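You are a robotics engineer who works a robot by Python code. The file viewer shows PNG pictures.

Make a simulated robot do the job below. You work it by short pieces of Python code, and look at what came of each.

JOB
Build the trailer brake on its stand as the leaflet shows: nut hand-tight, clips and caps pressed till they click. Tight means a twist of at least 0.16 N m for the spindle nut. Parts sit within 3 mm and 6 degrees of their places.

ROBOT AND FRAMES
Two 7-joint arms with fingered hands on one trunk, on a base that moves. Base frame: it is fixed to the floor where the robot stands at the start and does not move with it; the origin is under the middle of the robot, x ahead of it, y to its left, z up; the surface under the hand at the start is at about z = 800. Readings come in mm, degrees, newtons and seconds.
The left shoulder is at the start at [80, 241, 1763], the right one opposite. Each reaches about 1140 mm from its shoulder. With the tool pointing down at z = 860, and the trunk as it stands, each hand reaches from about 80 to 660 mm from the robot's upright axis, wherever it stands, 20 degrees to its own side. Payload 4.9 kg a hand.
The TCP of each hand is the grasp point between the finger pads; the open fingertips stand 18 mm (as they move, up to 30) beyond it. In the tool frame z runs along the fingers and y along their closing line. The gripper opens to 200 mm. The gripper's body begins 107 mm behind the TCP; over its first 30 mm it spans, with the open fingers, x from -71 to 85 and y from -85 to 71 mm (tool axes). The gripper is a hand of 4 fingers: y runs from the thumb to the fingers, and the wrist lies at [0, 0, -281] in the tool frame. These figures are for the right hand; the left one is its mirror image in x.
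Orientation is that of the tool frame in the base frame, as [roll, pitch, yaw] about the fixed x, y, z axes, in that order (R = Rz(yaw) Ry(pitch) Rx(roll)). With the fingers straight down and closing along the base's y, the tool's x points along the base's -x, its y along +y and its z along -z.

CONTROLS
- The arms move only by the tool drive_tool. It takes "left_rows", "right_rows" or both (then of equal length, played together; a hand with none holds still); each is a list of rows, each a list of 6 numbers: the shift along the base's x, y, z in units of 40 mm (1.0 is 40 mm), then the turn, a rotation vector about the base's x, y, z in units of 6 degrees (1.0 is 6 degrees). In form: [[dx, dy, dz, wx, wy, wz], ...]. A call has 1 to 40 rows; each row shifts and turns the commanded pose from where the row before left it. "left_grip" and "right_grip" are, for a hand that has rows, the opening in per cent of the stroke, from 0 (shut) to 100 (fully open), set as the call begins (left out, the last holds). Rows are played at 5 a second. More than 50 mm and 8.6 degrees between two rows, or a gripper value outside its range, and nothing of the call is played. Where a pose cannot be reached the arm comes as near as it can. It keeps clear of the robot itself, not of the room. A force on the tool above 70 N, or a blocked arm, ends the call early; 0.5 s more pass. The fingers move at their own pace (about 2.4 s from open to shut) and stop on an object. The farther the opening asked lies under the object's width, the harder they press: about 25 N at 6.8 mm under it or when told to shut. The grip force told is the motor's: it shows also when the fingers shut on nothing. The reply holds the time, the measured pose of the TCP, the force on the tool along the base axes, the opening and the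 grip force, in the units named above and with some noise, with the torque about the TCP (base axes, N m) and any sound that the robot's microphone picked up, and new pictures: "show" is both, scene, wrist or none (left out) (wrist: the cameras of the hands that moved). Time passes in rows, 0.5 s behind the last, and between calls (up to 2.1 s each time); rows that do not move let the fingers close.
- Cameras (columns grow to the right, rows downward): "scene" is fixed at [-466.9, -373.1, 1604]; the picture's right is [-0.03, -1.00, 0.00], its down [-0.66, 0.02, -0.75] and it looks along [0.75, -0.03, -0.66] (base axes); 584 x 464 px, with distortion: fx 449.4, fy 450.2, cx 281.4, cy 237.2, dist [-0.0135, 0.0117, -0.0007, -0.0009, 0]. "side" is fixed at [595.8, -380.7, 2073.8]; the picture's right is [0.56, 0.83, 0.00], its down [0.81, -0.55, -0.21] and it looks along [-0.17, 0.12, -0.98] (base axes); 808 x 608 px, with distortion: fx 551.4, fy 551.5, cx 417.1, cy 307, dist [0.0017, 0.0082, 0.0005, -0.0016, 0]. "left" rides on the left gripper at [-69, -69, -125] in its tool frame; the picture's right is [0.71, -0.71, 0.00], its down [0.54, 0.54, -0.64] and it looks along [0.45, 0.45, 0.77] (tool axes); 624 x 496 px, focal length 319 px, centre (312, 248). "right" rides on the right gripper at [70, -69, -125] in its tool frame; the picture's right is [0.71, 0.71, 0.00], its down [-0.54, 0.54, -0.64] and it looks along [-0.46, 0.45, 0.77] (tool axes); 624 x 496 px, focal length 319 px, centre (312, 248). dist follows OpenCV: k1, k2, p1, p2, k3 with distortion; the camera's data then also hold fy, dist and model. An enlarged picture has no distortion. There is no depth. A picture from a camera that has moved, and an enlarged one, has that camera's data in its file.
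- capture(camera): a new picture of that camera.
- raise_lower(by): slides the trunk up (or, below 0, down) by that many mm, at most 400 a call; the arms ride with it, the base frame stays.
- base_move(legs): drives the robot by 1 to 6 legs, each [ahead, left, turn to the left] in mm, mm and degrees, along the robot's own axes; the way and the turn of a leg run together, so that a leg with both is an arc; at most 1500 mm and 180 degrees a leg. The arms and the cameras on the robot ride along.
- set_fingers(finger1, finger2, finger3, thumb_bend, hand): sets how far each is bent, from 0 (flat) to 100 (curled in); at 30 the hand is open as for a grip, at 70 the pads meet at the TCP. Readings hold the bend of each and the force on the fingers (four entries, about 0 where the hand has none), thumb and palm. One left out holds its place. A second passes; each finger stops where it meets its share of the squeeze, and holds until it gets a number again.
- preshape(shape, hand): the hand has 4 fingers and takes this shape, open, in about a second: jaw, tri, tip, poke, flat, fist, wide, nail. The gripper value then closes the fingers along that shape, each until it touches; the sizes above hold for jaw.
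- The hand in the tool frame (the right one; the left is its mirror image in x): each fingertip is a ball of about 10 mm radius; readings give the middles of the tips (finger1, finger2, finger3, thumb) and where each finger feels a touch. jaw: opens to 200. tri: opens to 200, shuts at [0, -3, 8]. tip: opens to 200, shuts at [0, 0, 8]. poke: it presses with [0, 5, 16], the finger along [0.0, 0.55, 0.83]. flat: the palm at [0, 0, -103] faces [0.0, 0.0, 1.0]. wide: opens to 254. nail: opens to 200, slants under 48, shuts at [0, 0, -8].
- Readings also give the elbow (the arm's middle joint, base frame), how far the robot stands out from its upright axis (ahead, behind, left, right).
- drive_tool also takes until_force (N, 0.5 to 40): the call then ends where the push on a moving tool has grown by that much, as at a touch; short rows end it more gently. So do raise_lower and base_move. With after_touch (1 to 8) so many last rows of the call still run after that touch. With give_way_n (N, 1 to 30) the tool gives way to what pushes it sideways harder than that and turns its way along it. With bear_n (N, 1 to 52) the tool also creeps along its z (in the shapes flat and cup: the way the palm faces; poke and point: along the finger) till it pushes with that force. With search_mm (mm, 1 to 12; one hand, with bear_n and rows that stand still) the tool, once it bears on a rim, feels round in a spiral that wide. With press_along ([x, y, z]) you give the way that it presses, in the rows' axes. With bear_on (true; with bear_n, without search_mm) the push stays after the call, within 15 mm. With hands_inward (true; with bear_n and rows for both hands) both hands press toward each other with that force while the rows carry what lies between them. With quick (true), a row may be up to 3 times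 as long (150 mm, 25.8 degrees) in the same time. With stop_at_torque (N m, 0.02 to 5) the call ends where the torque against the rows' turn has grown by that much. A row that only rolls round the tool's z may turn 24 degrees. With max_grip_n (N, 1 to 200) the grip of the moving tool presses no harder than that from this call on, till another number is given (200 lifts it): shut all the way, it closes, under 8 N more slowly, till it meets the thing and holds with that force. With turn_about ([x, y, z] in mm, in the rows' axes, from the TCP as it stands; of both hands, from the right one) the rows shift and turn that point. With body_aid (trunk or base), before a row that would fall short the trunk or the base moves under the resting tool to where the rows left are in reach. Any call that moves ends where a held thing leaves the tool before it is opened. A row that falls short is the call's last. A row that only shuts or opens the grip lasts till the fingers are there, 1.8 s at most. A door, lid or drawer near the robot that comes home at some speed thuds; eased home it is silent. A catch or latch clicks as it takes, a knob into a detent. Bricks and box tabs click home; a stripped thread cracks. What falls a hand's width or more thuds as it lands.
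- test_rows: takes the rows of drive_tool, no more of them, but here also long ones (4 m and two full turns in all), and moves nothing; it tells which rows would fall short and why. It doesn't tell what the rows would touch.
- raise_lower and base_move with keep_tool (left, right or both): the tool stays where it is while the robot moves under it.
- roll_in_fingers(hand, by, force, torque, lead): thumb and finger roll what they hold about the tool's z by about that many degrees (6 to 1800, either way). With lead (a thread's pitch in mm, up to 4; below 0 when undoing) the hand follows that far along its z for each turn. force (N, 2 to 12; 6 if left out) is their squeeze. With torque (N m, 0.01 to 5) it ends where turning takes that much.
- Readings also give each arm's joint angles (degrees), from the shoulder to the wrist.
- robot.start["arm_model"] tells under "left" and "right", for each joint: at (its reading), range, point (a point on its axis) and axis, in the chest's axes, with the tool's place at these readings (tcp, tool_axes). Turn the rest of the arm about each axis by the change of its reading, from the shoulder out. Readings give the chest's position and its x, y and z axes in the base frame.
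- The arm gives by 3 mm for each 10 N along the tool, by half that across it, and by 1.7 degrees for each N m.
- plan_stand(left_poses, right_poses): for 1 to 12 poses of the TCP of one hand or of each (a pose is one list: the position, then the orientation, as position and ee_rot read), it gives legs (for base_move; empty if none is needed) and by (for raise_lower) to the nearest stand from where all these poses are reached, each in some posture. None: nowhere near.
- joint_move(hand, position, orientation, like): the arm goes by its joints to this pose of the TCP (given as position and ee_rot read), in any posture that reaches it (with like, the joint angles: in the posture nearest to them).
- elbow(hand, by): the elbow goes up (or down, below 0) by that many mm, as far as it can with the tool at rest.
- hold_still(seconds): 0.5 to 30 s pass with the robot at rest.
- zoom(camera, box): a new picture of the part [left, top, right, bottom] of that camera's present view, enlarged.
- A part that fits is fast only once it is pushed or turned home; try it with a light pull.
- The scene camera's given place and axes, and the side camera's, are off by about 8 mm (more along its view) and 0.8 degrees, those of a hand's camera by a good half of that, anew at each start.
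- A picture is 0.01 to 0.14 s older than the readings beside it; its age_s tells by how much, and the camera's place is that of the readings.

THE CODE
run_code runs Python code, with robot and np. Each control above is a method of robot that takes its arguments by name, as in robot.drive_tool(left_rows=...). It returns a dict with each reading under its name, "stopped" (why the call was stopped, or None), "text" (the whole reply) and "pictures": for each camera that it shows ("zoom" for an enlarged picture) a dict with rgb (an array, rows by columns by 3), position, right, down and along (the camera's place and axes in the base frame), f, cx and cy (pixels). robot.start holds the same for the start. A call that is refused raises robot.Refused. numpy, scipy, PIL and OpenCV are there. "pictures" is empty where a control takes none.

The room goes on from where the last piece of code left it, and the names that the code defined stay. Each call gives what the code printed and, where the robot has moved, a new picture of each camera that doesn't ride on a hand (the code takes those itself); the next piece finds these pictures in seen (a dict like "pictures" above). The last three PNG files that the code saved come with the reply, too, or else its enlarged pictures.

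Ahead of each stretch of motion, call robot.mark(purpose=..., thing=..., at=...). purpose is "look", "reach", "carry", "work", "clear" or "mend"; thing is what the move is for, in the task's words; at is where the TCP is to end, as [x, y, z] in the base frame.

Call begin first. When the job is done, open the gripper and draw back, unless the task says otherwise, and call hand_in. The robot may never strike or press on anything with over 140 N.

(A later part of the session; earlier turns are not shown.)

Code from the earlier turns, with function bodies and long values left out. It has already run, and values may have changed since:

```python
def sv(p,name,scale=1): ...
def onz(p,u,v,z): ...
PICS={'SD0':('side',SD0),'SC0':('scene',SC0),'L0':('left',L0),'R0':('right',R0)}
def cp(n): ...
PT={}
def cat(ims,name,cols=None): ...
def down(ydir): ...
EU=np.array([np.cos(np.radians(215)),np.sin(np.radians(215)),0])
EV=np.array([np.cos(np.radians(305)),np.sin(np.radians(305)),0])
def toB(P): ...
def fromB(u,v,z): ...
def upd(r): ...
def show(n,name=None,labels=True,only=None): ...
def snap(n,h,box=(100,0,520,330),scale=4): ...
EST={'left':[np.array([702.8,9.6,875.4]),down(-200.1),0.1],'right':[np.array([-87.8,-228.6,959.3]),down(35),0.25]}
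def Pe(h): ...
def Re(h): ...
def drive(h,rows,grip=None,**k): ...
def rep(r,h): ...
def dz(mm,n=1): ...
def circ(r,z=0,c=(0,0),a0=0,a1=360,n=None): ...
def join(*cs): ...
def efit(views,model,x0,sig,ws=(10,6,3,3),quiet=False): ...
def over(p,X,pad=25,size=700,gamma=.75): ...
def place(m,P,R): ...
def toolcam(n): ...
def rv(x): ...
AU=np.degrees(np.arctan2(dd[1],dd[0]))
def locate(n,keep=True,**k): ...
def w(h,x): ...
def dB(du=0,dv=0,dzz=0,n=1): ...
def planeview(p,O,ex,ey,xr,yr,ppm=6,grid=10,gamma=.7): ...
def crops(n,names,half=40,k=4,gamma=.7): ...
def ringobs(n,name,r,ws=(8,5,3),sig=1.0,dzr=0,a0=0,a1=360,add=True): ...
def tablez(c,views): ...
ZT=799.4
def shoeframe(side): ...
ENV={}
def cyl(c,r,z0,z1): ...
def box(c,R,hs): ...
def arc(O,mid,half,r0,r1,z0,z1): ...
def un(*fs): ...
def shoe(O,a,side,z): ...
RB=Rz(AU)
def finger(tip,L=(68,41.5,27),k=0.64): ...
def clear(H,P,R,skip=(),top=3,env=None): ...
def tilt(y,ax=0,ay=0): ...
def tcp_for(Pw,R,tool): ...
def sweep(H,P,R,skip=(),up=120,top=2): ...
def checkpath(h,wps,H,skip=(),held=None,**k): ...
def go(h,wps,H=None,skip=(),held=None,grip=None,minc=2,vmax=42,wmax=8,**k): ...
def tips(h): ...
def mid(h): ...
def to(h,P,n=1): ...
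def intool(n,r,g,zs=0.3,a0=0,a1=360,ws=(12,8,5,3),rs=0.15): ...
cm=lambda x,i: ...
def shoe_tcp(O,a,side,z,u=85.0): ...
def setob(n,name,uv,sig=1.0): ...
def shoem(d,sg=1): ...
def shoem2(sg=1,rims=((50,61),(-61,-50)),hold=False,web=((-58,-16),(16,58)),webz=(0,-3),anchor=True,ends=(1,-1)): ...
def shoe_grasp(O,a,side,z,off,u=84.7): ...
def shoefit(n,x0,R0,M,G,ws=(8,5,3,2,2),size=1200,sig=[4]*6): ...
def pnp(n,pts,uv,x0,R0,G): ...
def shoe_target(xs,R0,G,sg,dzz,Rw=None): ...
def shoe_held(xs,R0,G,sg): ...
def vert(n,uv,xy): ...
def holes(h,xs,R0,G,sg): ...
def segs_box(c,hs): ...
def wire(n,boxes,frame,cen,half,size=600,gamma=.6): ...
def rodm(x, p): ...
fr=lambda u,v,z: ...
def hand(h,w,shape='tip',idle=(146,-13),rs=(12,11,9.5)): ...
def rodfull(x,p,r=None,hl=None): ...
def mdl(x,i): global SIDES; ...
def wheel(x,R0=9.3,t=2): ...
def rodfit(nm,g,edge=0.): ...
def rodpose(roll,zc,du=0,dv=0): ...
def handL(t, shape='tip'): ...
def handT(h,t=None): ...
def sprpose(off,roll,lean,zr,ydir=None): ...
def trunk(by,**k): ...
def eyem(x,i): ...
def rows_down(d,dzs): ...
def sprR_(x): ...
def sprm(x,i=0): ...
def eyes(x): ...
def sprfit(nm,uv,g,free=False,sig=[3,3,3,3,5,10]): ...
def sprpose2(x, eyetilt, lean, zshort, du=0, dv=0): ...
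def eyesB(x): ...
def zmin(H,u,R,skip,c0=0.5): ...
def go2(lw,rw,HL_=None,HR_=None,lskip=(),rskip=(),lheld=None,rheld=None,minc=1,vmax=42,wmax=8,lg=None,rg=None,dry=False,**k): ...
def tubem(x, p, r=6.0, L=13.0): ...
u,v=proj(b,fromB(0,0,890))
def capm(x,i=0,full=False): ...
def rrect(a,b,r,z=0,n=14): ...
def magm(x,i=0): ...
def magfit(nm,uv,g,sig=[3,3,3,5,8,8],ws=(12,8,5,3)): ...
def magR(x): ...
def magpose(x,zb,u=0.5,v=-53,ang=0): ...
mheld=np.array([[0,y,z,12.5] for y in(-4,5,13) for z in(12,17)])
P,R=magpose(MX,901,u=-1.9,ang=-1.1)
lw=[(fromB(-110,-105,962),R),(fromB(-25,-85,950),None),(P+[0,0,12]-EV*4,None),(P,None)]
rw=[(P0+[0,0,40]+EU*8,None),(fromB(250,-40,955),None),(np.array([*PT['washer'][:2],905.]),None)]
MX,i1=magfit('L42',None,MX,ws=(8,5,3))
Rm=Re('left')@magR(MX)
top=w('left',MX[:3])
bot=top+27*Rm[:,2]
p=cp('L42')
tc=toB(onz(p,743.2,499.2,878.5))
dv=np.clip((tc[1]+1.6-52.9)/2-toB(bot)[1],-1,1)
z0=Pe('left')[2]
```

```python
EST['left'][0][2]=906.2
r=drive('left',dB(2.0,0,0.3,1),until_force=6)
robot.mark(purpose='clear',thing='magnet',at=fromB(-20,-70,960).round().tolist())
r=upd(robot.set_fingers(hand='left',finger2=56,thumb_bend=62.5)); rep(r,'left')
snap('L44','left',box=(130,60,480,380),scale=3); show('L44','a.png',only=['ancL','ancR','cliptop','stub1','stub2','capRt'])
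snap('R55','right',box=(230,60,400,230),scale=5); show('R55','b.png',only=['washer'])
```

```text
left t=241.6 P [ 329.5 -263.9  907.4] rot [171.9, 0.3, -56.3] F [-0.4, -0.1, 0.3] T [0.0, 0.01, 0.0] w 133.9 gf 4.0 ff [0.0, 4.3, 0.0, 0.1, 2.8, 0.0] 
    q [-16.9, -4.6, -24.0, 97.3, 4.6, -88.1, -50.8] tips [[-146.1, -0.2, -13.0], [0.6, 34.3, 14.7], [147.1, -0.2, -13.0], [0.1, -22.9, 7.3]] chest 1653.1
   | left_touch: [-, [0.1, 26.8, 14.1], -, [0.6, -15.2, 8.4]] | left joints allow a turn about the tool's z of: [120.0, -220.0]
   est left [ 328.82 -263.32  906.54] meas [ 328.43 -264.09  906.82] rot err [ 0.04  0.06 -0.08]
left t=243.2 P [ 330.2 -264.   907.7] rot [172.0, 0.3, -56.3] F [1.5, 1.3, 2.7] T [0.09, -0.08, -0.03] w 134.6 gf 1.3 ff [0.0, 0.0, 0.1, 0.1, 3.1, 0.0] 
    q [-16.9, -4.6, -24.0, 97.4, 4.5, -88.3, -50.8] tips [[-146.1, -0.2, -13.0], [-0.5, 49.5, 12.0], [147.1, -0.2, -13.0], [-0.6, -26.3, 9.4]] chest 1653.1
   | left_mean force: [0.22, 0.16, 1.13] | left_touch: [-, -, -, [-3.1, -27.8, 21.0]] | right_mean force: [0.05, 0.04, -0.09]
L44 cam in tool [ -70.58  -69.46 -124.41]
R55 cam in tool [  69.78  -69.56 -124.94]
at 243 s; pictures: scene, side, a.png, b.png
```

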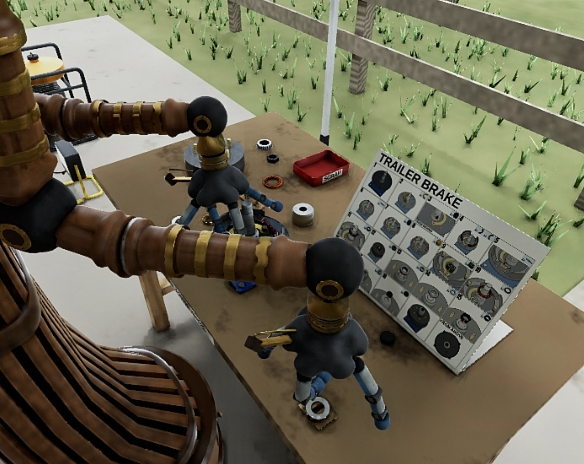

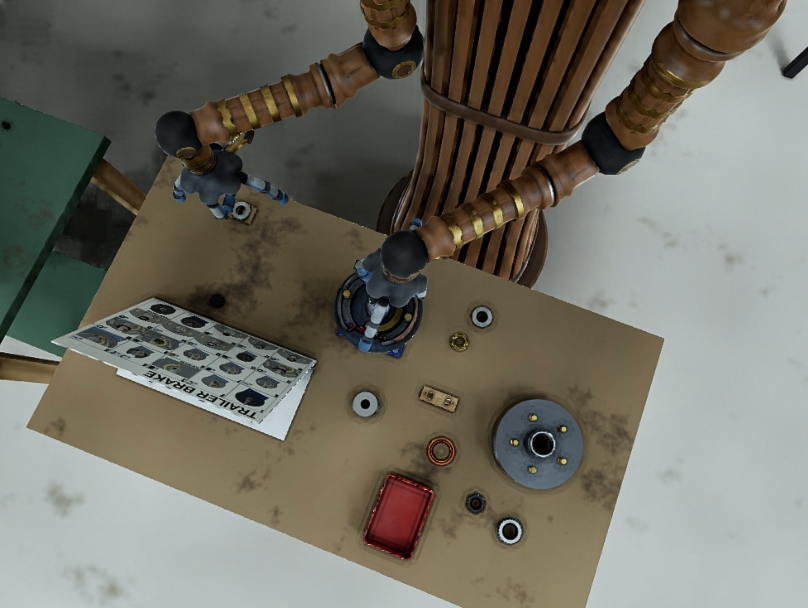

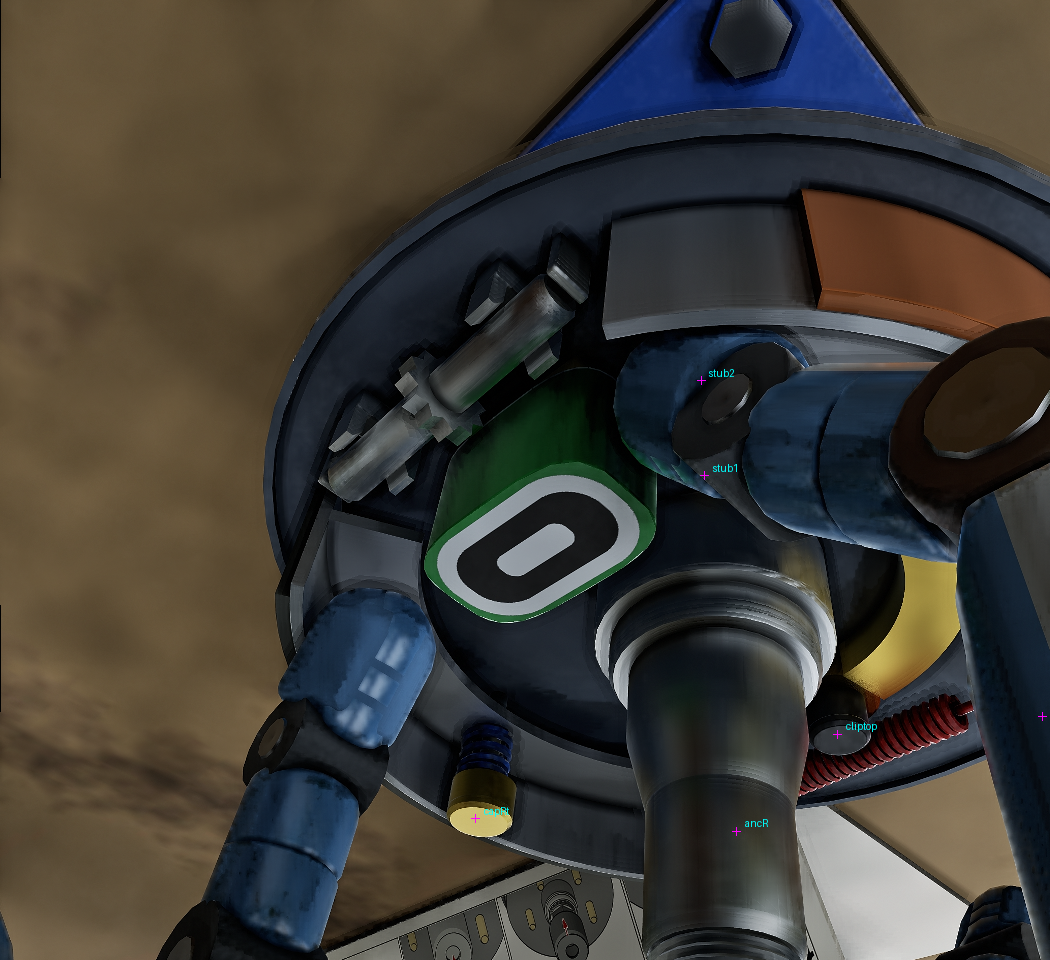

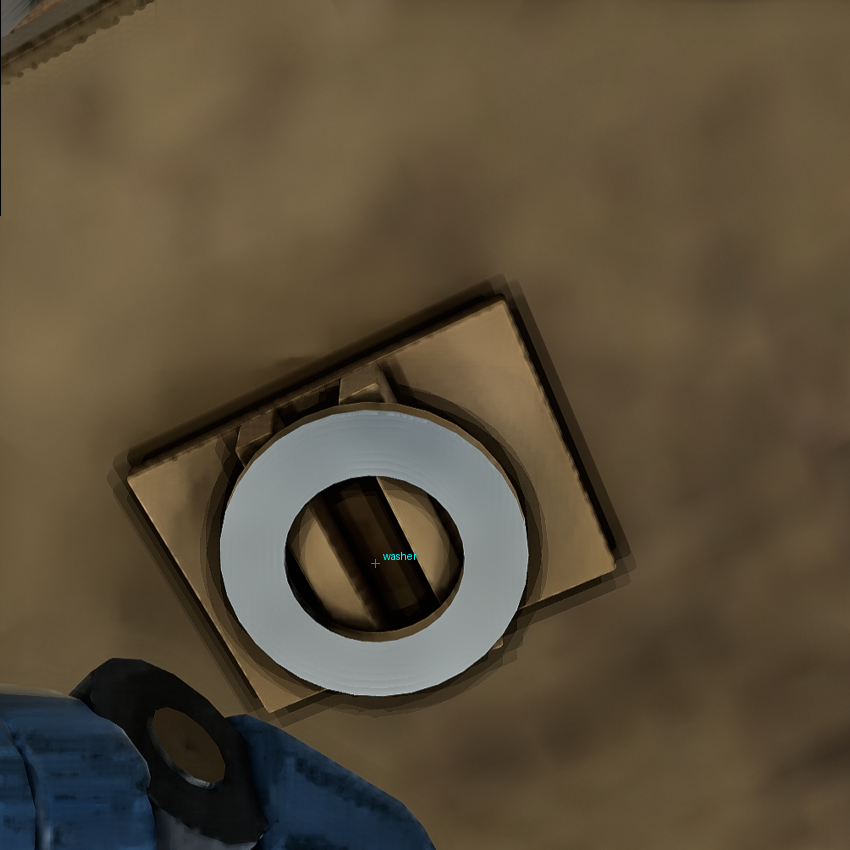

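```python
locate('L44',keep=False,cliptop=(839,736,.8),capRt=(481,818.5,1.2))
x,i1=magfit('L44',(536,550),MX+[0,-3,-1,0,0,0],ws=(8,5,3))
Rm=Re('left')@magR(x); top=w('left',x[:3]); print('magnet top',toB(top),'axis',np.round([Rm[:,0]@EU,Rm[:,0]@EV,Rm[2,0]],3),'normal',Rm[:,2].round(3))
ENV['magnet']=box(fromB(toB(top)[0],-53,892),RB,[20.7,12.8,13.5])
def handS(h,y,z,idle): return handT(h,[[-idle[0],0,idle[1]],[0,y,z],[idle[0],0,idle[1]],[0,-y,z]])
G=np.array([*PT['seal'][:2],ZT+10])
for b in(60,65,70,75,80,85): print(b,sweep(handS('left',40,1,(146,-13)),G,down(AU+b),skip=('table','seal'),top=3),clear(handS('left',38,-2,(116,6)),G,down(AU+b),skip=('table','seal'),top=1))
for b in(25,35,45,55,65,125,135,145): print(b,clear(handS('left',38,-2,(116,6)),fromB(0,0,896),down(AU+b),top=3),clear(handS('left',43,4,(146,-13)),fromB(0,0,899),down(AU+b),top=2))
print(robot.test_rows(left_rows=[[*((G-Pe('left'))/40).tolist(),0,0,75/6]])['text'])
```

```text
locate L44 [-0.55 -0.33 -0.73  0.01 -0.04 -0.02] res [ 0.7 -0.7 -1.7  0.9]
sync left by [0.63 1.16 0.93] [0.09 0.04 0.04]
fit [-0.12  5.72  1.84 90.05  0.18 -8.73] med res 0.19
magnet top [ -4.44 -53.65 906.45] axis [ 1.   -0.02 -0.01] normal [ 0.01  0.01 -1.  ]
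60 [(-0.1, 'nut', 'b'), (12.2, 'tray', 'f2'), (36.8, 'holder', 'a')] [(-10.1, 'nut', 'b')]
65 [(1.7, 'nut', 'b'), (9.6, 'tray', 'f2'), (28.3, 'dust', 'an')] [(-2.9, 'nut', 'b')]
70 [(7.5, 'tray', 'f2'), (10.1, 'nut', 'b'), (19.1, 'dust', 'an')] [(6.1, 'nut', 'b')]
75 [(5.9, 'tray', 'f2'), (13.4, 'dust', 'an'), (20.7, 'nut', 'b')] [(6.7, 'tray', 'f2')]
80 [(4.7, 'tray', 'f2'), (12.4, 'dust', 'an'), (21.7, 'drum', 'b')] [(5.6, 'tray', 'f2')]
85 [(4.1, 'tray', 'f2'), (9.5, 'drum', 'b'), (14.0, 'dust', 'an')] [(4.9, 'tray', 'f2')]
25 [(6.2, 'spindle', 'f2'), (9.4, 'lever', 'thn'), (11.0, 'shoeL', 'th')] [(5.5, 'lever', 'thn'), (9.0, 'shoeR', 'f2')]
35 [(6.2, 'spindle', 'th'), (9.0, 'magnet', 'th'), (9.0, 'stub1', 'thn')] [(5.5, 'lever', 'thn'), (9.0, 'magnet', 'th')]
45 [(1.2, 'magnet', 'th'), (6.1, 'spindle', 'th'), (8.2, 'stub1', 'thn')] [(1.1, 'magnet', 'th'), (5.5, 'lever', 'thn')]
55 [(-7.0, 'magnet', 'th'), (6.1, 'spindle', 'th'), (6.6, 'ancR', 'f2')] [(-6.7, 'magnet', 'th'), (5.5, 'lever', 'thn')]
65 [(-12.3, 'magnet', 'th'), (5.9, 'clip', 'f2'), (6.1, 'spindle', 'th')] [(-11.0, 'magnet', 'th'), (4.3, 'clip', 'f2')]
125 [(0.3, 'magnet', 'th'), (6.0, 'spindle', 'th'), (6.9, 'ancL', 'f2')] [(0.3, 'magnet', 'th'), (5.5, 'lever', 'f2n')]
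135 [(6.0, 'spindle', 'th'), (7.6, 'magnet', 'th'), (9.4, 'lever', 'f2n')] [(5.5, 'lever', 'f2n'), (7.7, 'magnet', 'th')]
145 [(6.0, 'spindle', 'th'), (9.4, 'lever', 'f2n'), (10.9, 'shoeR', 'th')] [(5.5, 'lever', 'f2n'), (9.0, 'shoeL', 'f2')]
every row is in reach
left fingertips at the last pose, as now bent (base frame): [[551.0, -417.0, 821.0], [706.0, -420.0, 803.0], [828.0, -324.0, 820.0], [682.0, -348.0, 795.0]]
at 243 s; pictures: scene, side
```

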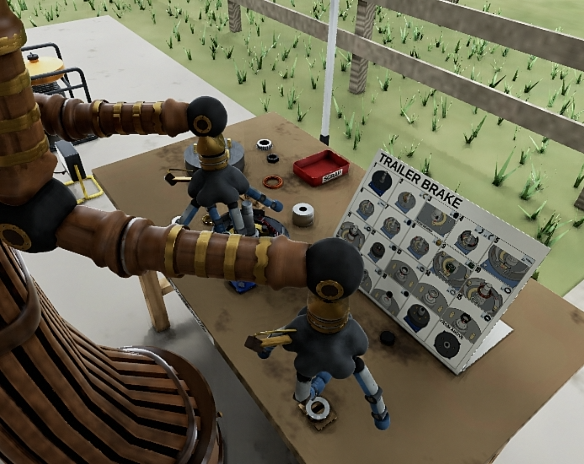

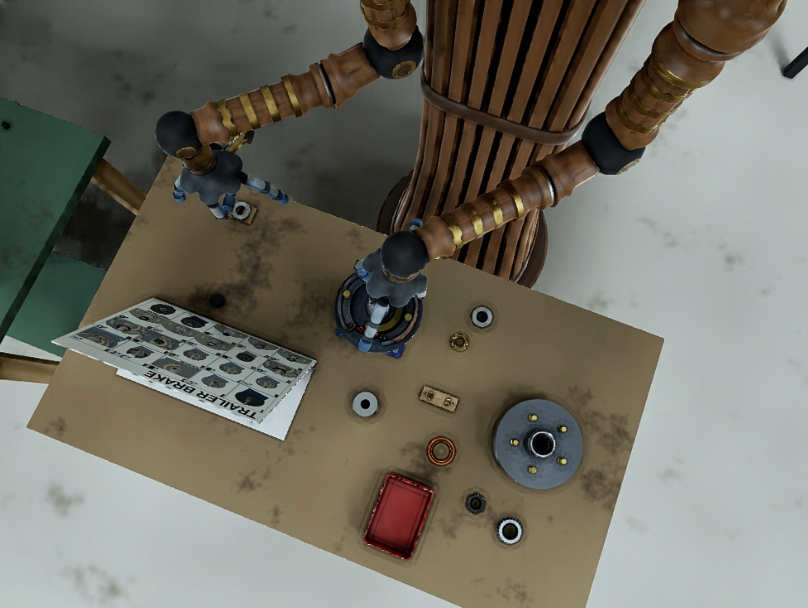

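```python
t=tips('left'); th=toB(w('left',t[3])); f2=toB(w('left',t[1])); print(th,f2)
du=(0.2-20.9)-(th[0]+10); print('du',du)
H=handT('left')
for up in(3,5,7,9): print(up,clear(H,Pe('left')+EU*du+[0,0,up],Re('left'),skip=('magnet',)))
```

```text
[-35.1  -53.67 894.49] [ 40.31 -54.82 902.51]
du 4.396795100830577
3 [(3.0, 'shoeR', 'f2'), (3.1, 'shoeL', 'thn'), (7.9, 'stub2', 'thn')]
5 [(3.9, 'shoeR', 'f2'), (5.1, 'shoeL', 'thn'), (9.8, 'stub2', 'thn')]
7 [(5.0, 'shoeR', 'f2'), (7.1, 'shoeL', 'thn'), (11.8, 'stub2', 'thn')]
9 [(5.3, 'shoeR', 'f2n'), (9.1, 'shoeL', 'thn'), (13.7, 'stub2', 'thn')]
at 243 s; pictures: none, as the robot has not moved
```

```python
robot.mark(purpose='mend',thing='magnet',at=(Pe('left')+EU*4.4+[0,0,3]).round().tolist())
r=drive('left',dB(1.0,0,3.5,1)+dB(4.0,0,0,2))
snap('L45','left',box=(130,60,480,380),scale=3); show('L45','a.png',only=['cliptop','stub1','stub2','capRt'])
```

```text
left t=244.3 P [ 324.6 -267.2  908.7] rot [171.9, 0.3, -56.3] F [1.2, 0.7, -1.2] T [0.01, -0.01, 0.01] w 135.4 gf 0.1 ff [0.0, 0.1, 0.1, 0.1, 0.5, 0.1] 
    q [-17.2, -4.1, -24.4, 97.2, 4.7, -88.4, -50.1] tips [[-146.1, -0.2, -13.0], [0.2, 44.6, 7.8], [147.1, -0.2, -13.0], [0.3, -30.6, 8.4]] chest 1653.1
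   | left_touch: [-, -, -, [-0.2, -22.1, 9.5]] | left joints allow a turn about the tool's z of: [120.0, -220.0]
   est left [ 325.56 -266.63  908.89] meas [ 325.56 -266.63  908.89] rot err [-0.09  0.03 -0.08]
L45 cam in tool [ -69.64  -71.26 -125.53]
at 244 s; pictures: scene, side, a.png
```

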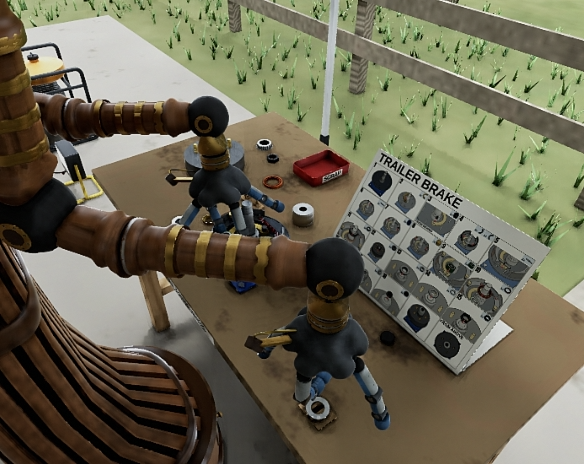

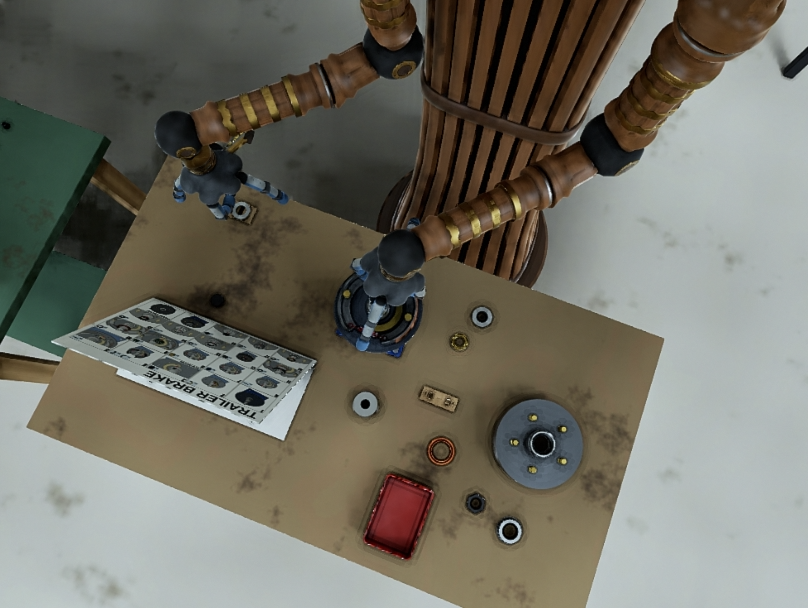

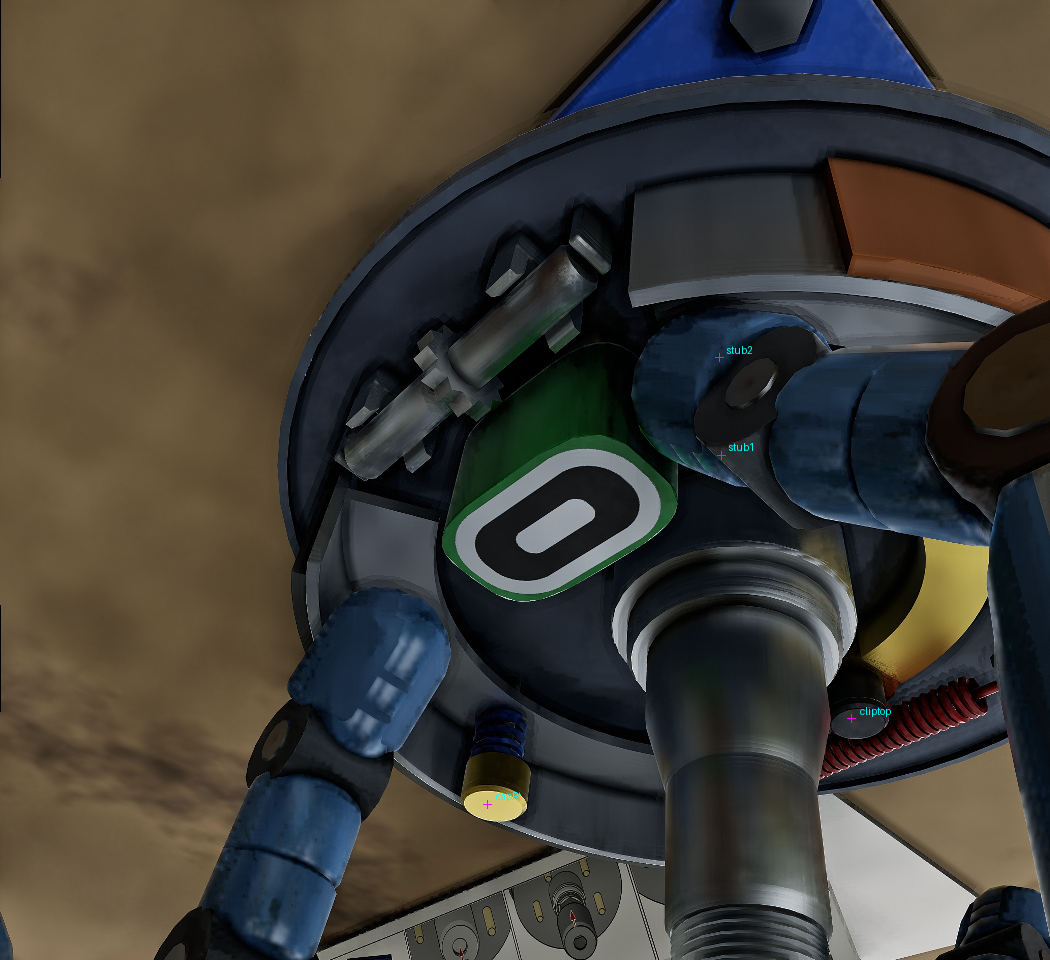

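```python
locate('L45',keep=False,cliptop=(859,719.5,.8),capRt=(495,803,1.2))
x,i1=magfit('L45',(555,526),[-0.1,1.5,3.5,90,0,-8.5],ws=(8,5,3))
top=toB(w('left',x[:3])); print('magnet top',top)
du=0.3-top[0]; print(du,clear(handT('left'),Pe('left')+EU*du,Re('left'),skip=('magnet',)))
r=drive('left',dB(du,0,1.0,2),until_force=5)
snap('L46','left',box=(130,60,480,380),scale=3); show('L46','a.png',only=['cliptop','stub1','stub2','capRt'])
```

```text
locate L45 [-1.3  -0.05 -0.06 -0.   -0.08 -0.02] res [-0.1 -0.6 -0.5  0.9]
sync left by [-0.51  0.93  0.35] [-0.12  0.08 -0.02]
fit [-0.44  0.68  3.54 90.26  0.44 -8.64] med res 0.22
magnet top [ -3.57 -53.5  905.83]
3.8668564462175343 [(2.3, 'shoeL', 'thn'), (4.5, 'shoeR', 'f2'), (7.2, 'stub2', 'thn')]
left t=245.2 P [ 320.9 -269.3  911.7] rot [171.9, 0.3, -56.3] F [-0.4, -0.3, 0.5] T [0.02, -0.01, 0.05] w 135.4 gf 0.1 ff [0.1, 0.1, 0.0, 0.0, 0.1, 0.0] 
    q [-17.4, -3.8, -24.6, 97.1, 4.8, -88.5, -49.6] tips [[-146.1, -0.2, -13.0], [0.2, 44.6, 7.8], [147.1, -0.2, -13.0], [0.1, -31.7, 6.5]] chest 1653.1
   | left joints allow a turn about the tool's z of: [120.0, -220.0]
   est left [ 321.82 -267.95  910.31] meas [ 321.3  -268.22  910.96] rot err [ 0.04 -0.06 -0.13]
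L46 cam in tool [ -70.88  -71.27 -123.71]
at 245 s; pictures: scene, side, a.png
```

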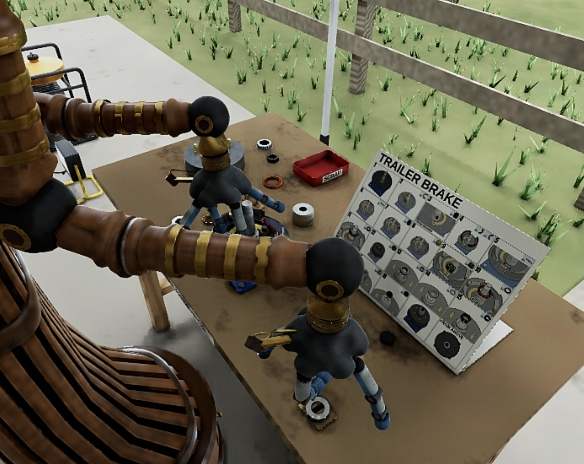

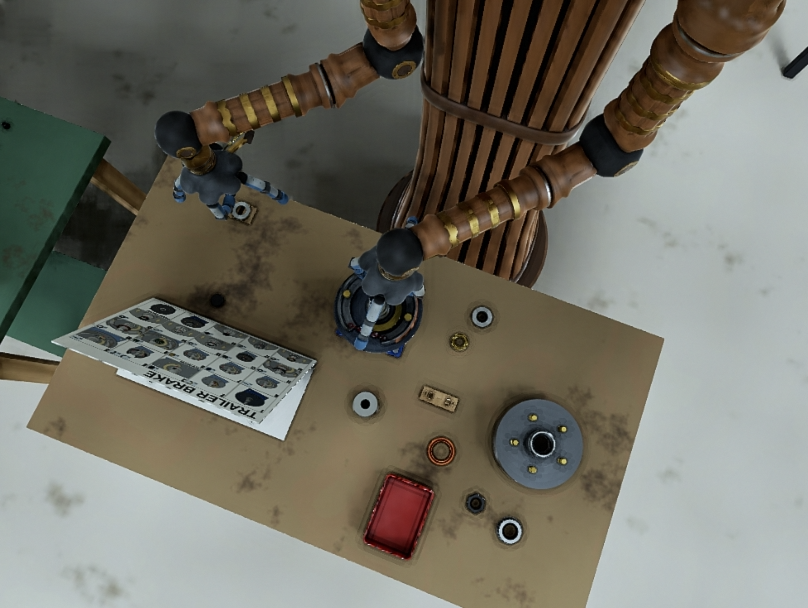

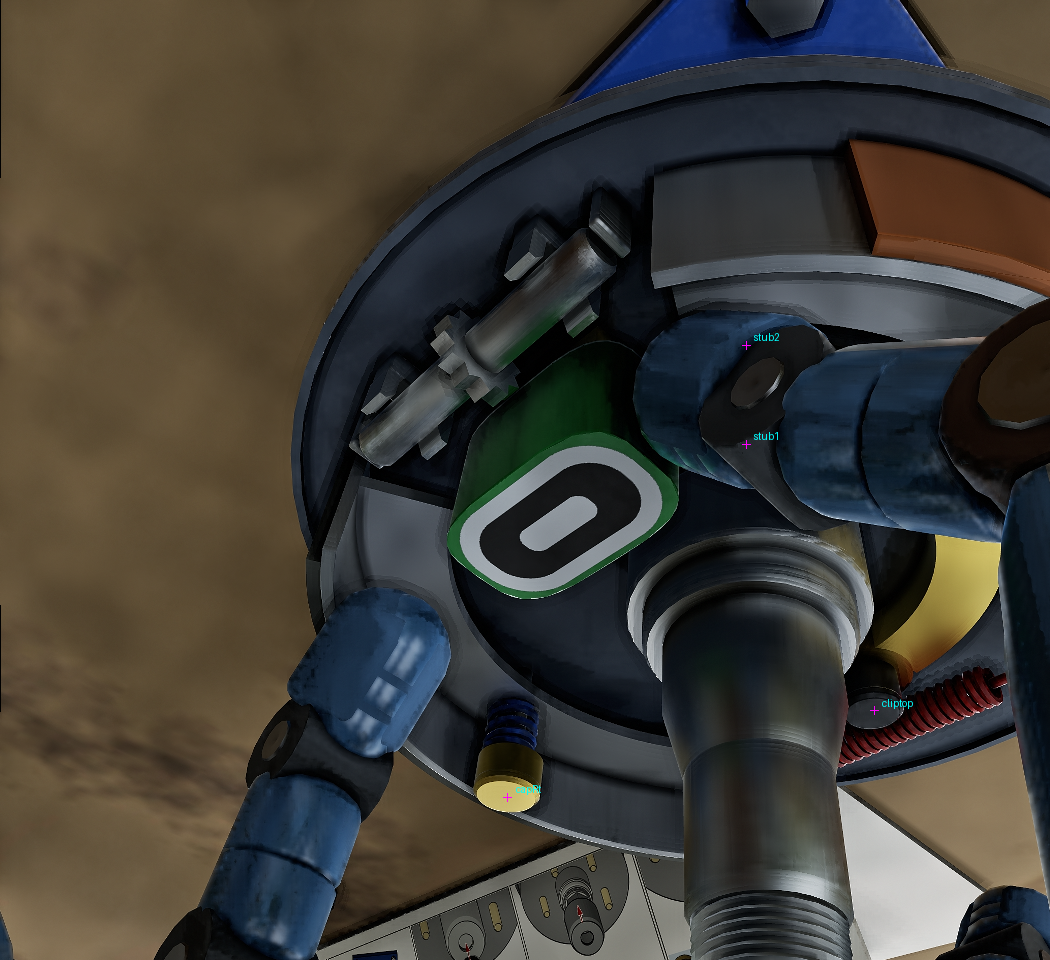

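```python
locate('L46',keep=False,cliptop=(875,710,.8),capRt=(508,793.5,1.2))
x,i1=magfit('L46',(558,523),[-0.1,0,4.5,90,0,-8.5],ws=(8,5,3))
top=toB(w('left',x[:3])); print('magnet top',top); assert abs(top[0])<1.5
ENV['magnet']=box(fromB(top[0],-53,892.3),RB,[20.9,12.8,13.7])
robot.mark(purpose='reach',thing='seal',at=[*np.round(PT['seal'][:2]).tolist(),810])
RgL=down(AU+74); P0=Pe('left')
wps=[(P0-EU*3.5+[0,0,8],None),(P0-EU*6+[0,0,45]-EV*5,None),(fromB(-60,-70,1000),down(AU+10)),(fromB(-190,90,990),down(AU+55)),(np.array([*PT['seal'][:2],900.]),RgL)]
r=go('left',wps,handT('left'),skip=('magnet',),vmax=42)
snap('L47','left',box=(200,60,430,280),scale=4); show('L47','a.png',only=['seal'])
```

```text
locate L46 [-0.11  0.3  -0.06 -0.03 -0.02 -0.05] res [-0.2 -0.8  0.3  1.7]
sync left by [-0.3   0.61  0.23] [ 0.   -0.03 -0.07]
fit [ 0.15  0.5   4.65 88.75  0.41 -8.81] med res 0.20
magnet top [  0.25 -53.6  906.01]
path 15 rows [(6.4, 'shoeR', 'f2n', 0), (8.0, 'shoeL', 'thn', 0), (12.6, 'stub2', 'thn', 0), (13.8, 'lever', 'thn', 0)]
left t=248.7 P [ 691.5 -372.9  900.6] rot [-179.7, -0.1, 18.7] F [-0.9, -0.2, 0.6] T [0.04, 0.0, 0.05] w 135.4 gf 0.1 ff [0.1, 0.1, 0.0, 0.0, 0.1, 0.0] 
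    q [-3.7, 22.2, -8.4, 63.6, 3.1, -85.9, -5.7] tips [[-146.4, 0.1, -13.8], [0.2, 44.6, 7.8], [147.1, -0.2, -13.0], [-0.3, -30.1, 8.3]] chest 1652.1
   | left joints allow a turn about the tool's z of: [180.0, -190.0]
   est left [ 691.18 -372.23  900.02] meas [ 691.25 -372.56  900.02] rot err [ 0.34  0.03 -0.26]
L47 cam in tool [ -69.25  -70.19 -123.96]
at 249 s; pictures: scene, side, a.png
```

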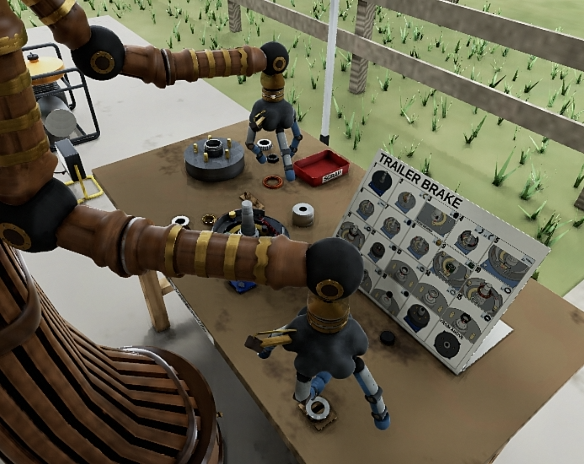

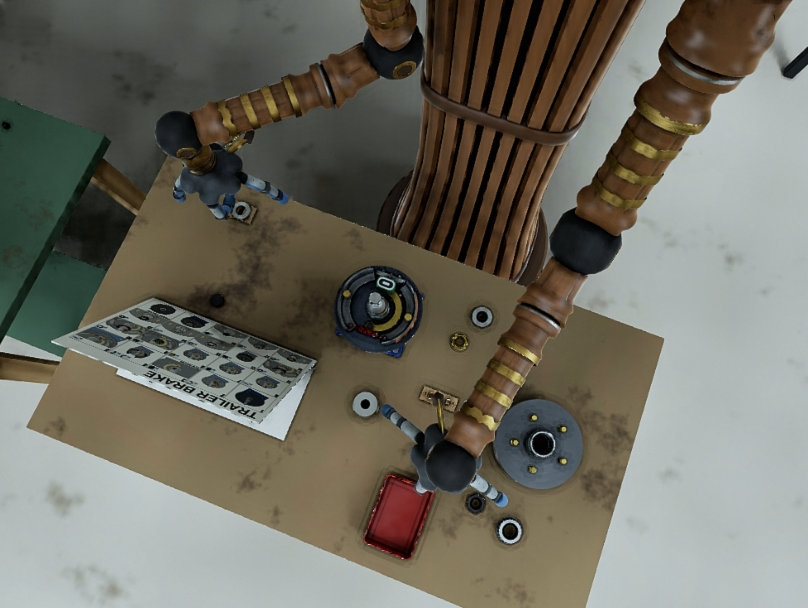

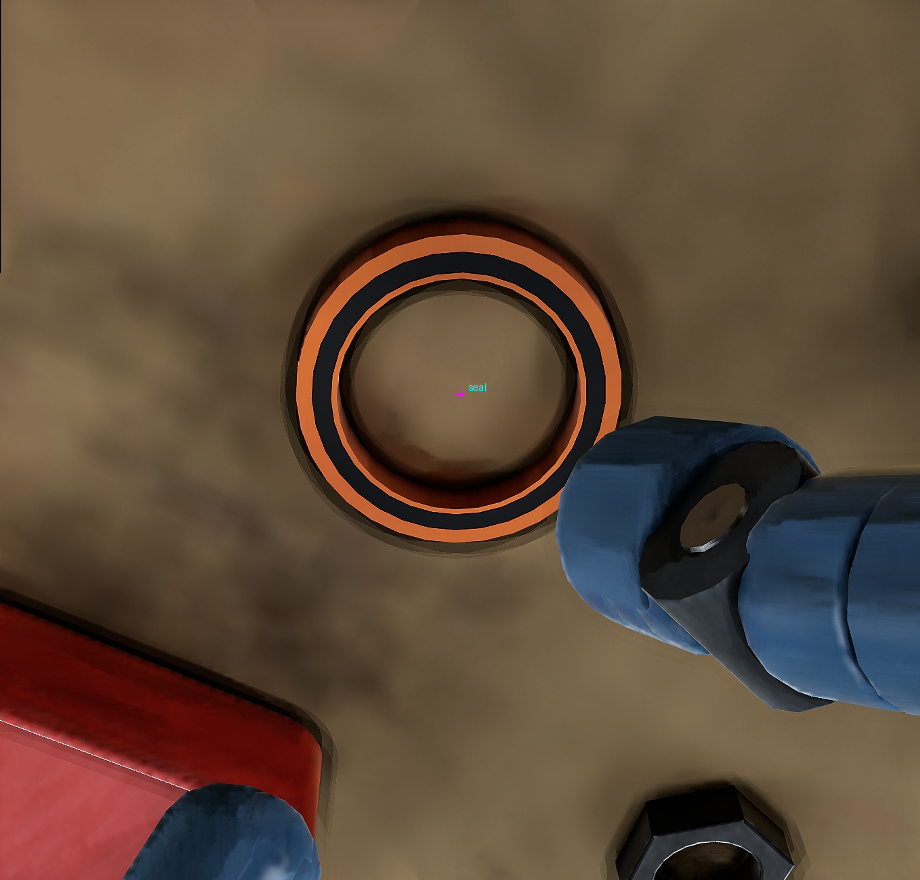

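```python
def ringsm(rs,a0=0,a1=360):
    def m(x,i=0):
        rr=x[5:] if len(x)>5 else rs
        return place(join(*[circ(r,0,a0=a0,a1=a1,n=60) for r in rr]),np.array(x[:3]),rv([x[3],x[4],0]))
    return m
q=toolcam('L47'); zt=Pe('left')[2]-807.6; g=onz(q,460,396,zt)
m=ringsm(None); x=efit([q],m,[*g,0,0,29,26,22.5,21.5],[2,2,.01,.01,.01,1,1,1,1],ws=(4,3,2)); over(q,m(x)[0],pad=20,size=600).save('c.png'); SEALR=x[5:].copy()
Sc=w('left',x[:3]); print(Sc,toB(Sc))
r=go('left',[(np.array([Sc[0],Sc[1],836.]),RgL)],grip=31,vmax=16)
snap('L48','left',box=(200,100,430,320),scale=4); show('L48','a.png',only=['seal'])
```

```text
fit [ 0.91  0.21 92.42 -0.   -0.   29.28 26.44 22.96 21.93] med res 0.12
[ 692.11 -372.13  807.6 ] [-245.05  244.14  807.6 ]
left t=250.6 P [ 691.1 -372.   836.3] rot [-179.8, 0.1, 18.7] F [0.7, 0.3, 0.3] T [0.01, -0.01, 0.01] w 60.6 gf 0.0 ff [0.0, 0.0, 0.0, 0.1, 0.0, 0.0] 
    q [-4.4, 25.2, -8.2, 49.8, 3.7, -74.9, -5.9] tips [[-144.6, -0.5, -11.0], [0.7, 39.6, 0.7], [146.2, 0.3, -14.3], [0.4, -41.0, 0.8]] chest 1652.1
   | left joints allow a turn about the tool's z of: [180.0, -190.0]
   est left [ 691.77 -371.96  835.73] meas [ 691.4  -371.77  835.43] rot err [ 0.15  0.16 -0.18]
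L48 cam in tool [ -68.55  -69.59 -123.24]
at 251 s; pictures: scene, side, c.png, a.png
```

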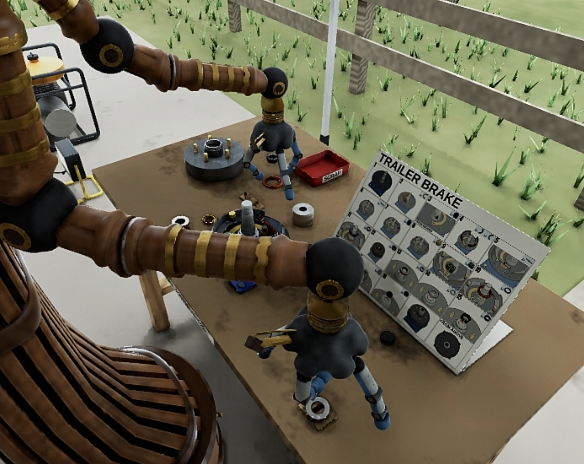

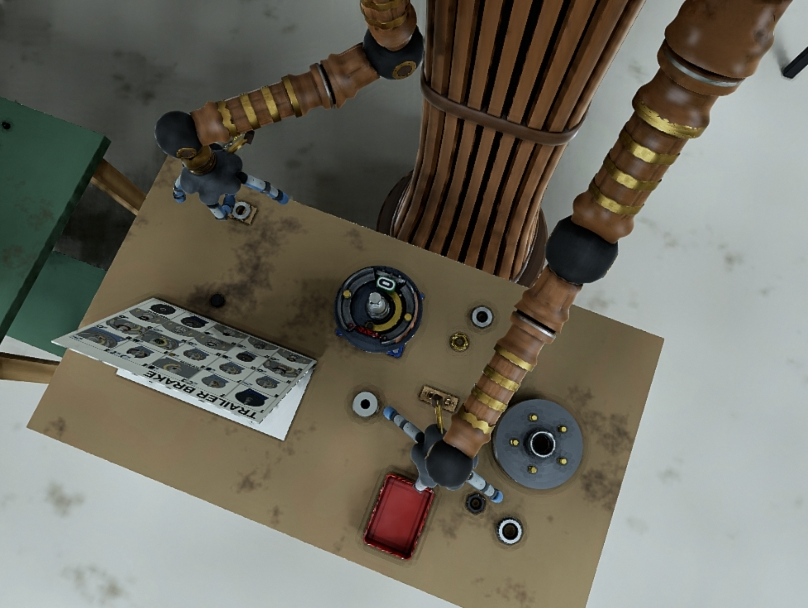

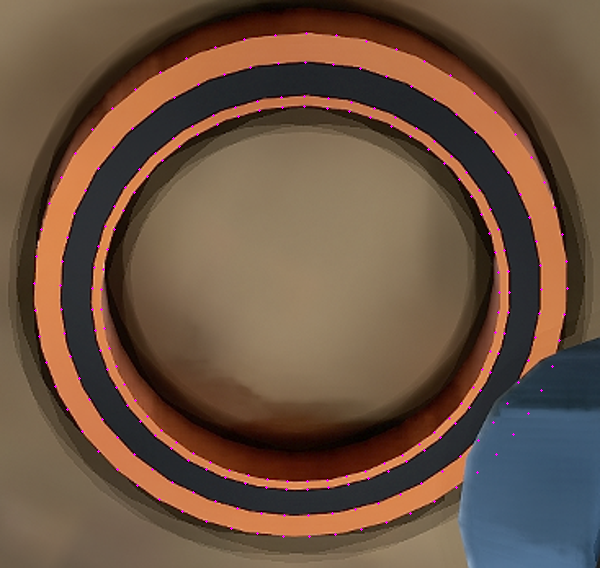

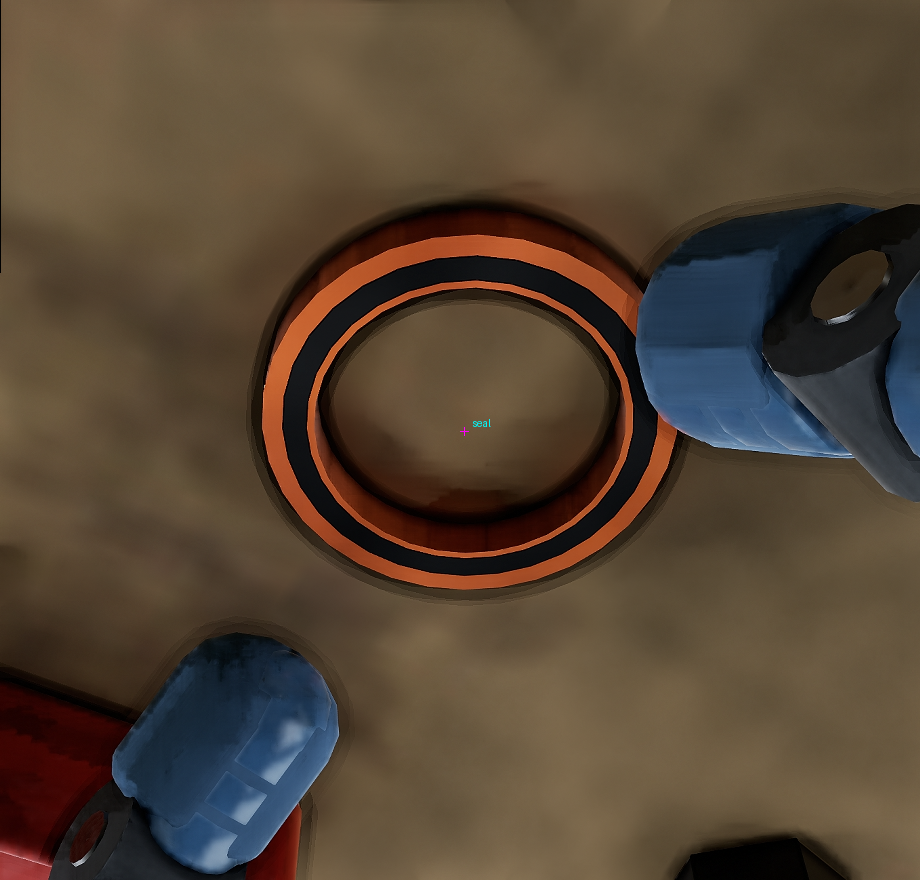

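```python
def ringfit(nm,uv,g,rs,sig=[2,2,2,4,4],a=(0,360),ws=(6,4,3)):
    q=toolcam(nm); g=np.array(g,float)
    if uv is not None: g[:3]=onz(q,*uv,g[2])
    m=ringsm(rs,*a); x=efit([q],m,g,sig,ws=ws); return x,over(q,m(x)[0],pad=25,size=600)
x,im=ringfit('L48',(471,426),[0,0,28,0,0],SEALR,sig=[2,2,2,.01,.01],a=(-50,230))
d=Re('left')@np.array([x[0]-0.5,x[1]+0.7,0]); print(d)
rows=rows_down(d,[10,7,4,3,2,2])+dz(-1.8,1)
r=drive('left',rows,until_force=2.5,after_touch=1)
snap('L49','left',box=(200,130,430,350),scale=3); show('L49','a.png',only=['x'])
```

```text
fit [ 0.42 -1.16 28.22 -0.    0.  ] med res 0.20
[-0.23  0.41  0.  ]
left t=253.0 P [ 693.  -371.4  812.4] rot [-179.7, 0.1, 18.7] F [-0.9, 0.0, 4.3] T [0.14, 0.03, 0.03] w 61.5 gf 0.1 ff [0.0, 0.6, 0.0, 0.1, 3.1, 0.0] 
    q [-5.0, 27.3, -8.2, 42.8, 4.1, -70.2, -6.0] tips [[-144.6, -0.5, -11.0], [0.7, 39.6, 0.7], [146.1, 0.3, -12.8], [-0.6, -40.1, 1.0]] chest 1652.1
   | left_touch: [-, [0.7, 37.8, 12.8], -, [0.7, -41.2, 13.2]] | left joints allow a turn about the tool's z of: [180.0, -190.0] | a touch in row 6; it went on from row 7
   est left [ 692.61 -370.89  812.77] meas [ 692.61 -370.89  812.77] rot err [ 0.26  0.21 -0.19]
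L49 cam in tool [ -69.59  -70.49 -125.81]
at 253 s; pictures: scene, side, a.png
```

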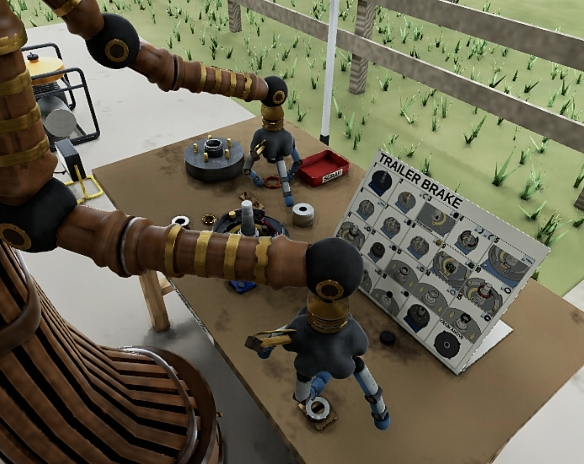

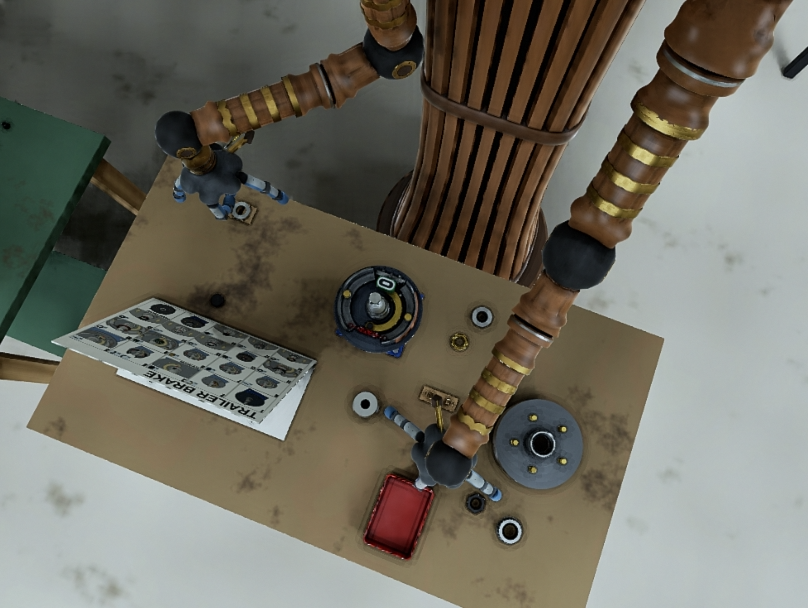

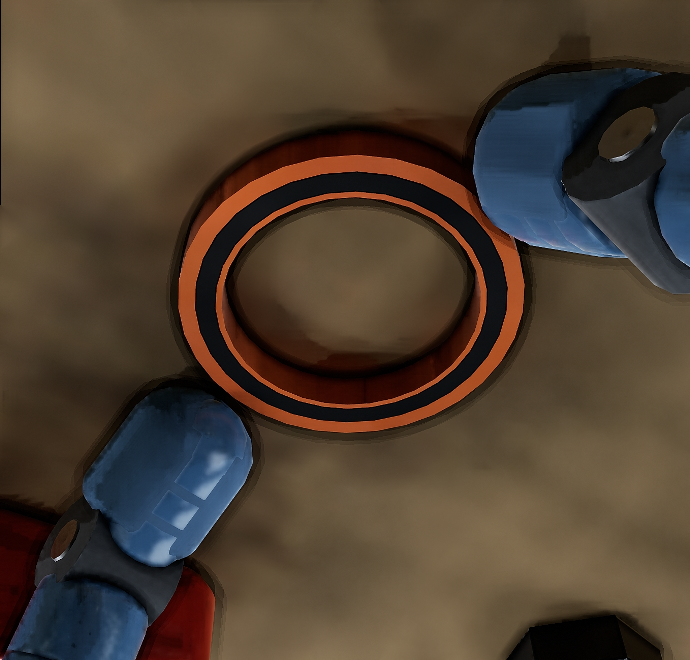

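```python
r=drive('left',[[0,0,z/40,0,0,0] for z in(-1.2,-1.2,-0.8,0,0)],grip=0,max_grip_n=7)
snap('L50','left',box=(200,130,430,350),scale=3)
x,im=ringfit('L50',None,[0,0,4,0,0],SEALR,a=(-50,230),ws=(12,8,5,3)); im.save('a.png')
```

```text
left t=254.5 P [ 690.3 -371.8  809.2] rot [-179.8, 0.1, 18.8] F [-0.3, 0.5, 3.2] T [0.04, -0.03, 0.03] w 51.4 gf 4.5 ff [0.0, 5.0, 0.1, 0.1, 5.0, 0.0] 
    q [-5.0, 27.6, -8.2, 41.8, 4.1, -69.4, -6.0] tips [[-131.5, -0.3, -1.5], [0.0, 34.8, -5.5], [128.9, 0.2, -0.4], [-0.3, -36.0, -4.6]] chest 1652.0
   | left_mean force: [-0.21, -0.18, 4.38] | left_touch: [-, [-1.1, 29.0, 2.0], -, [-0.6, -30.1, 1.3]] | right_mean force: [-0.05, -0.06, 0.1] | left joints allow a turn about the tool's z of: [180.0, -190.0]
   est left [ 691.82 -371.3   809.36] meas [ 690.77 -371.84  809.08] rot err [ 0.15  0.13 -0.13]
L50 cam in tool [ -68.4   -69.18 -124.64]
fit [-0.02  0.28  1.41 -0.19  0.09] med res 0.12
at 254 s; pictures: scene, side, a.png
```

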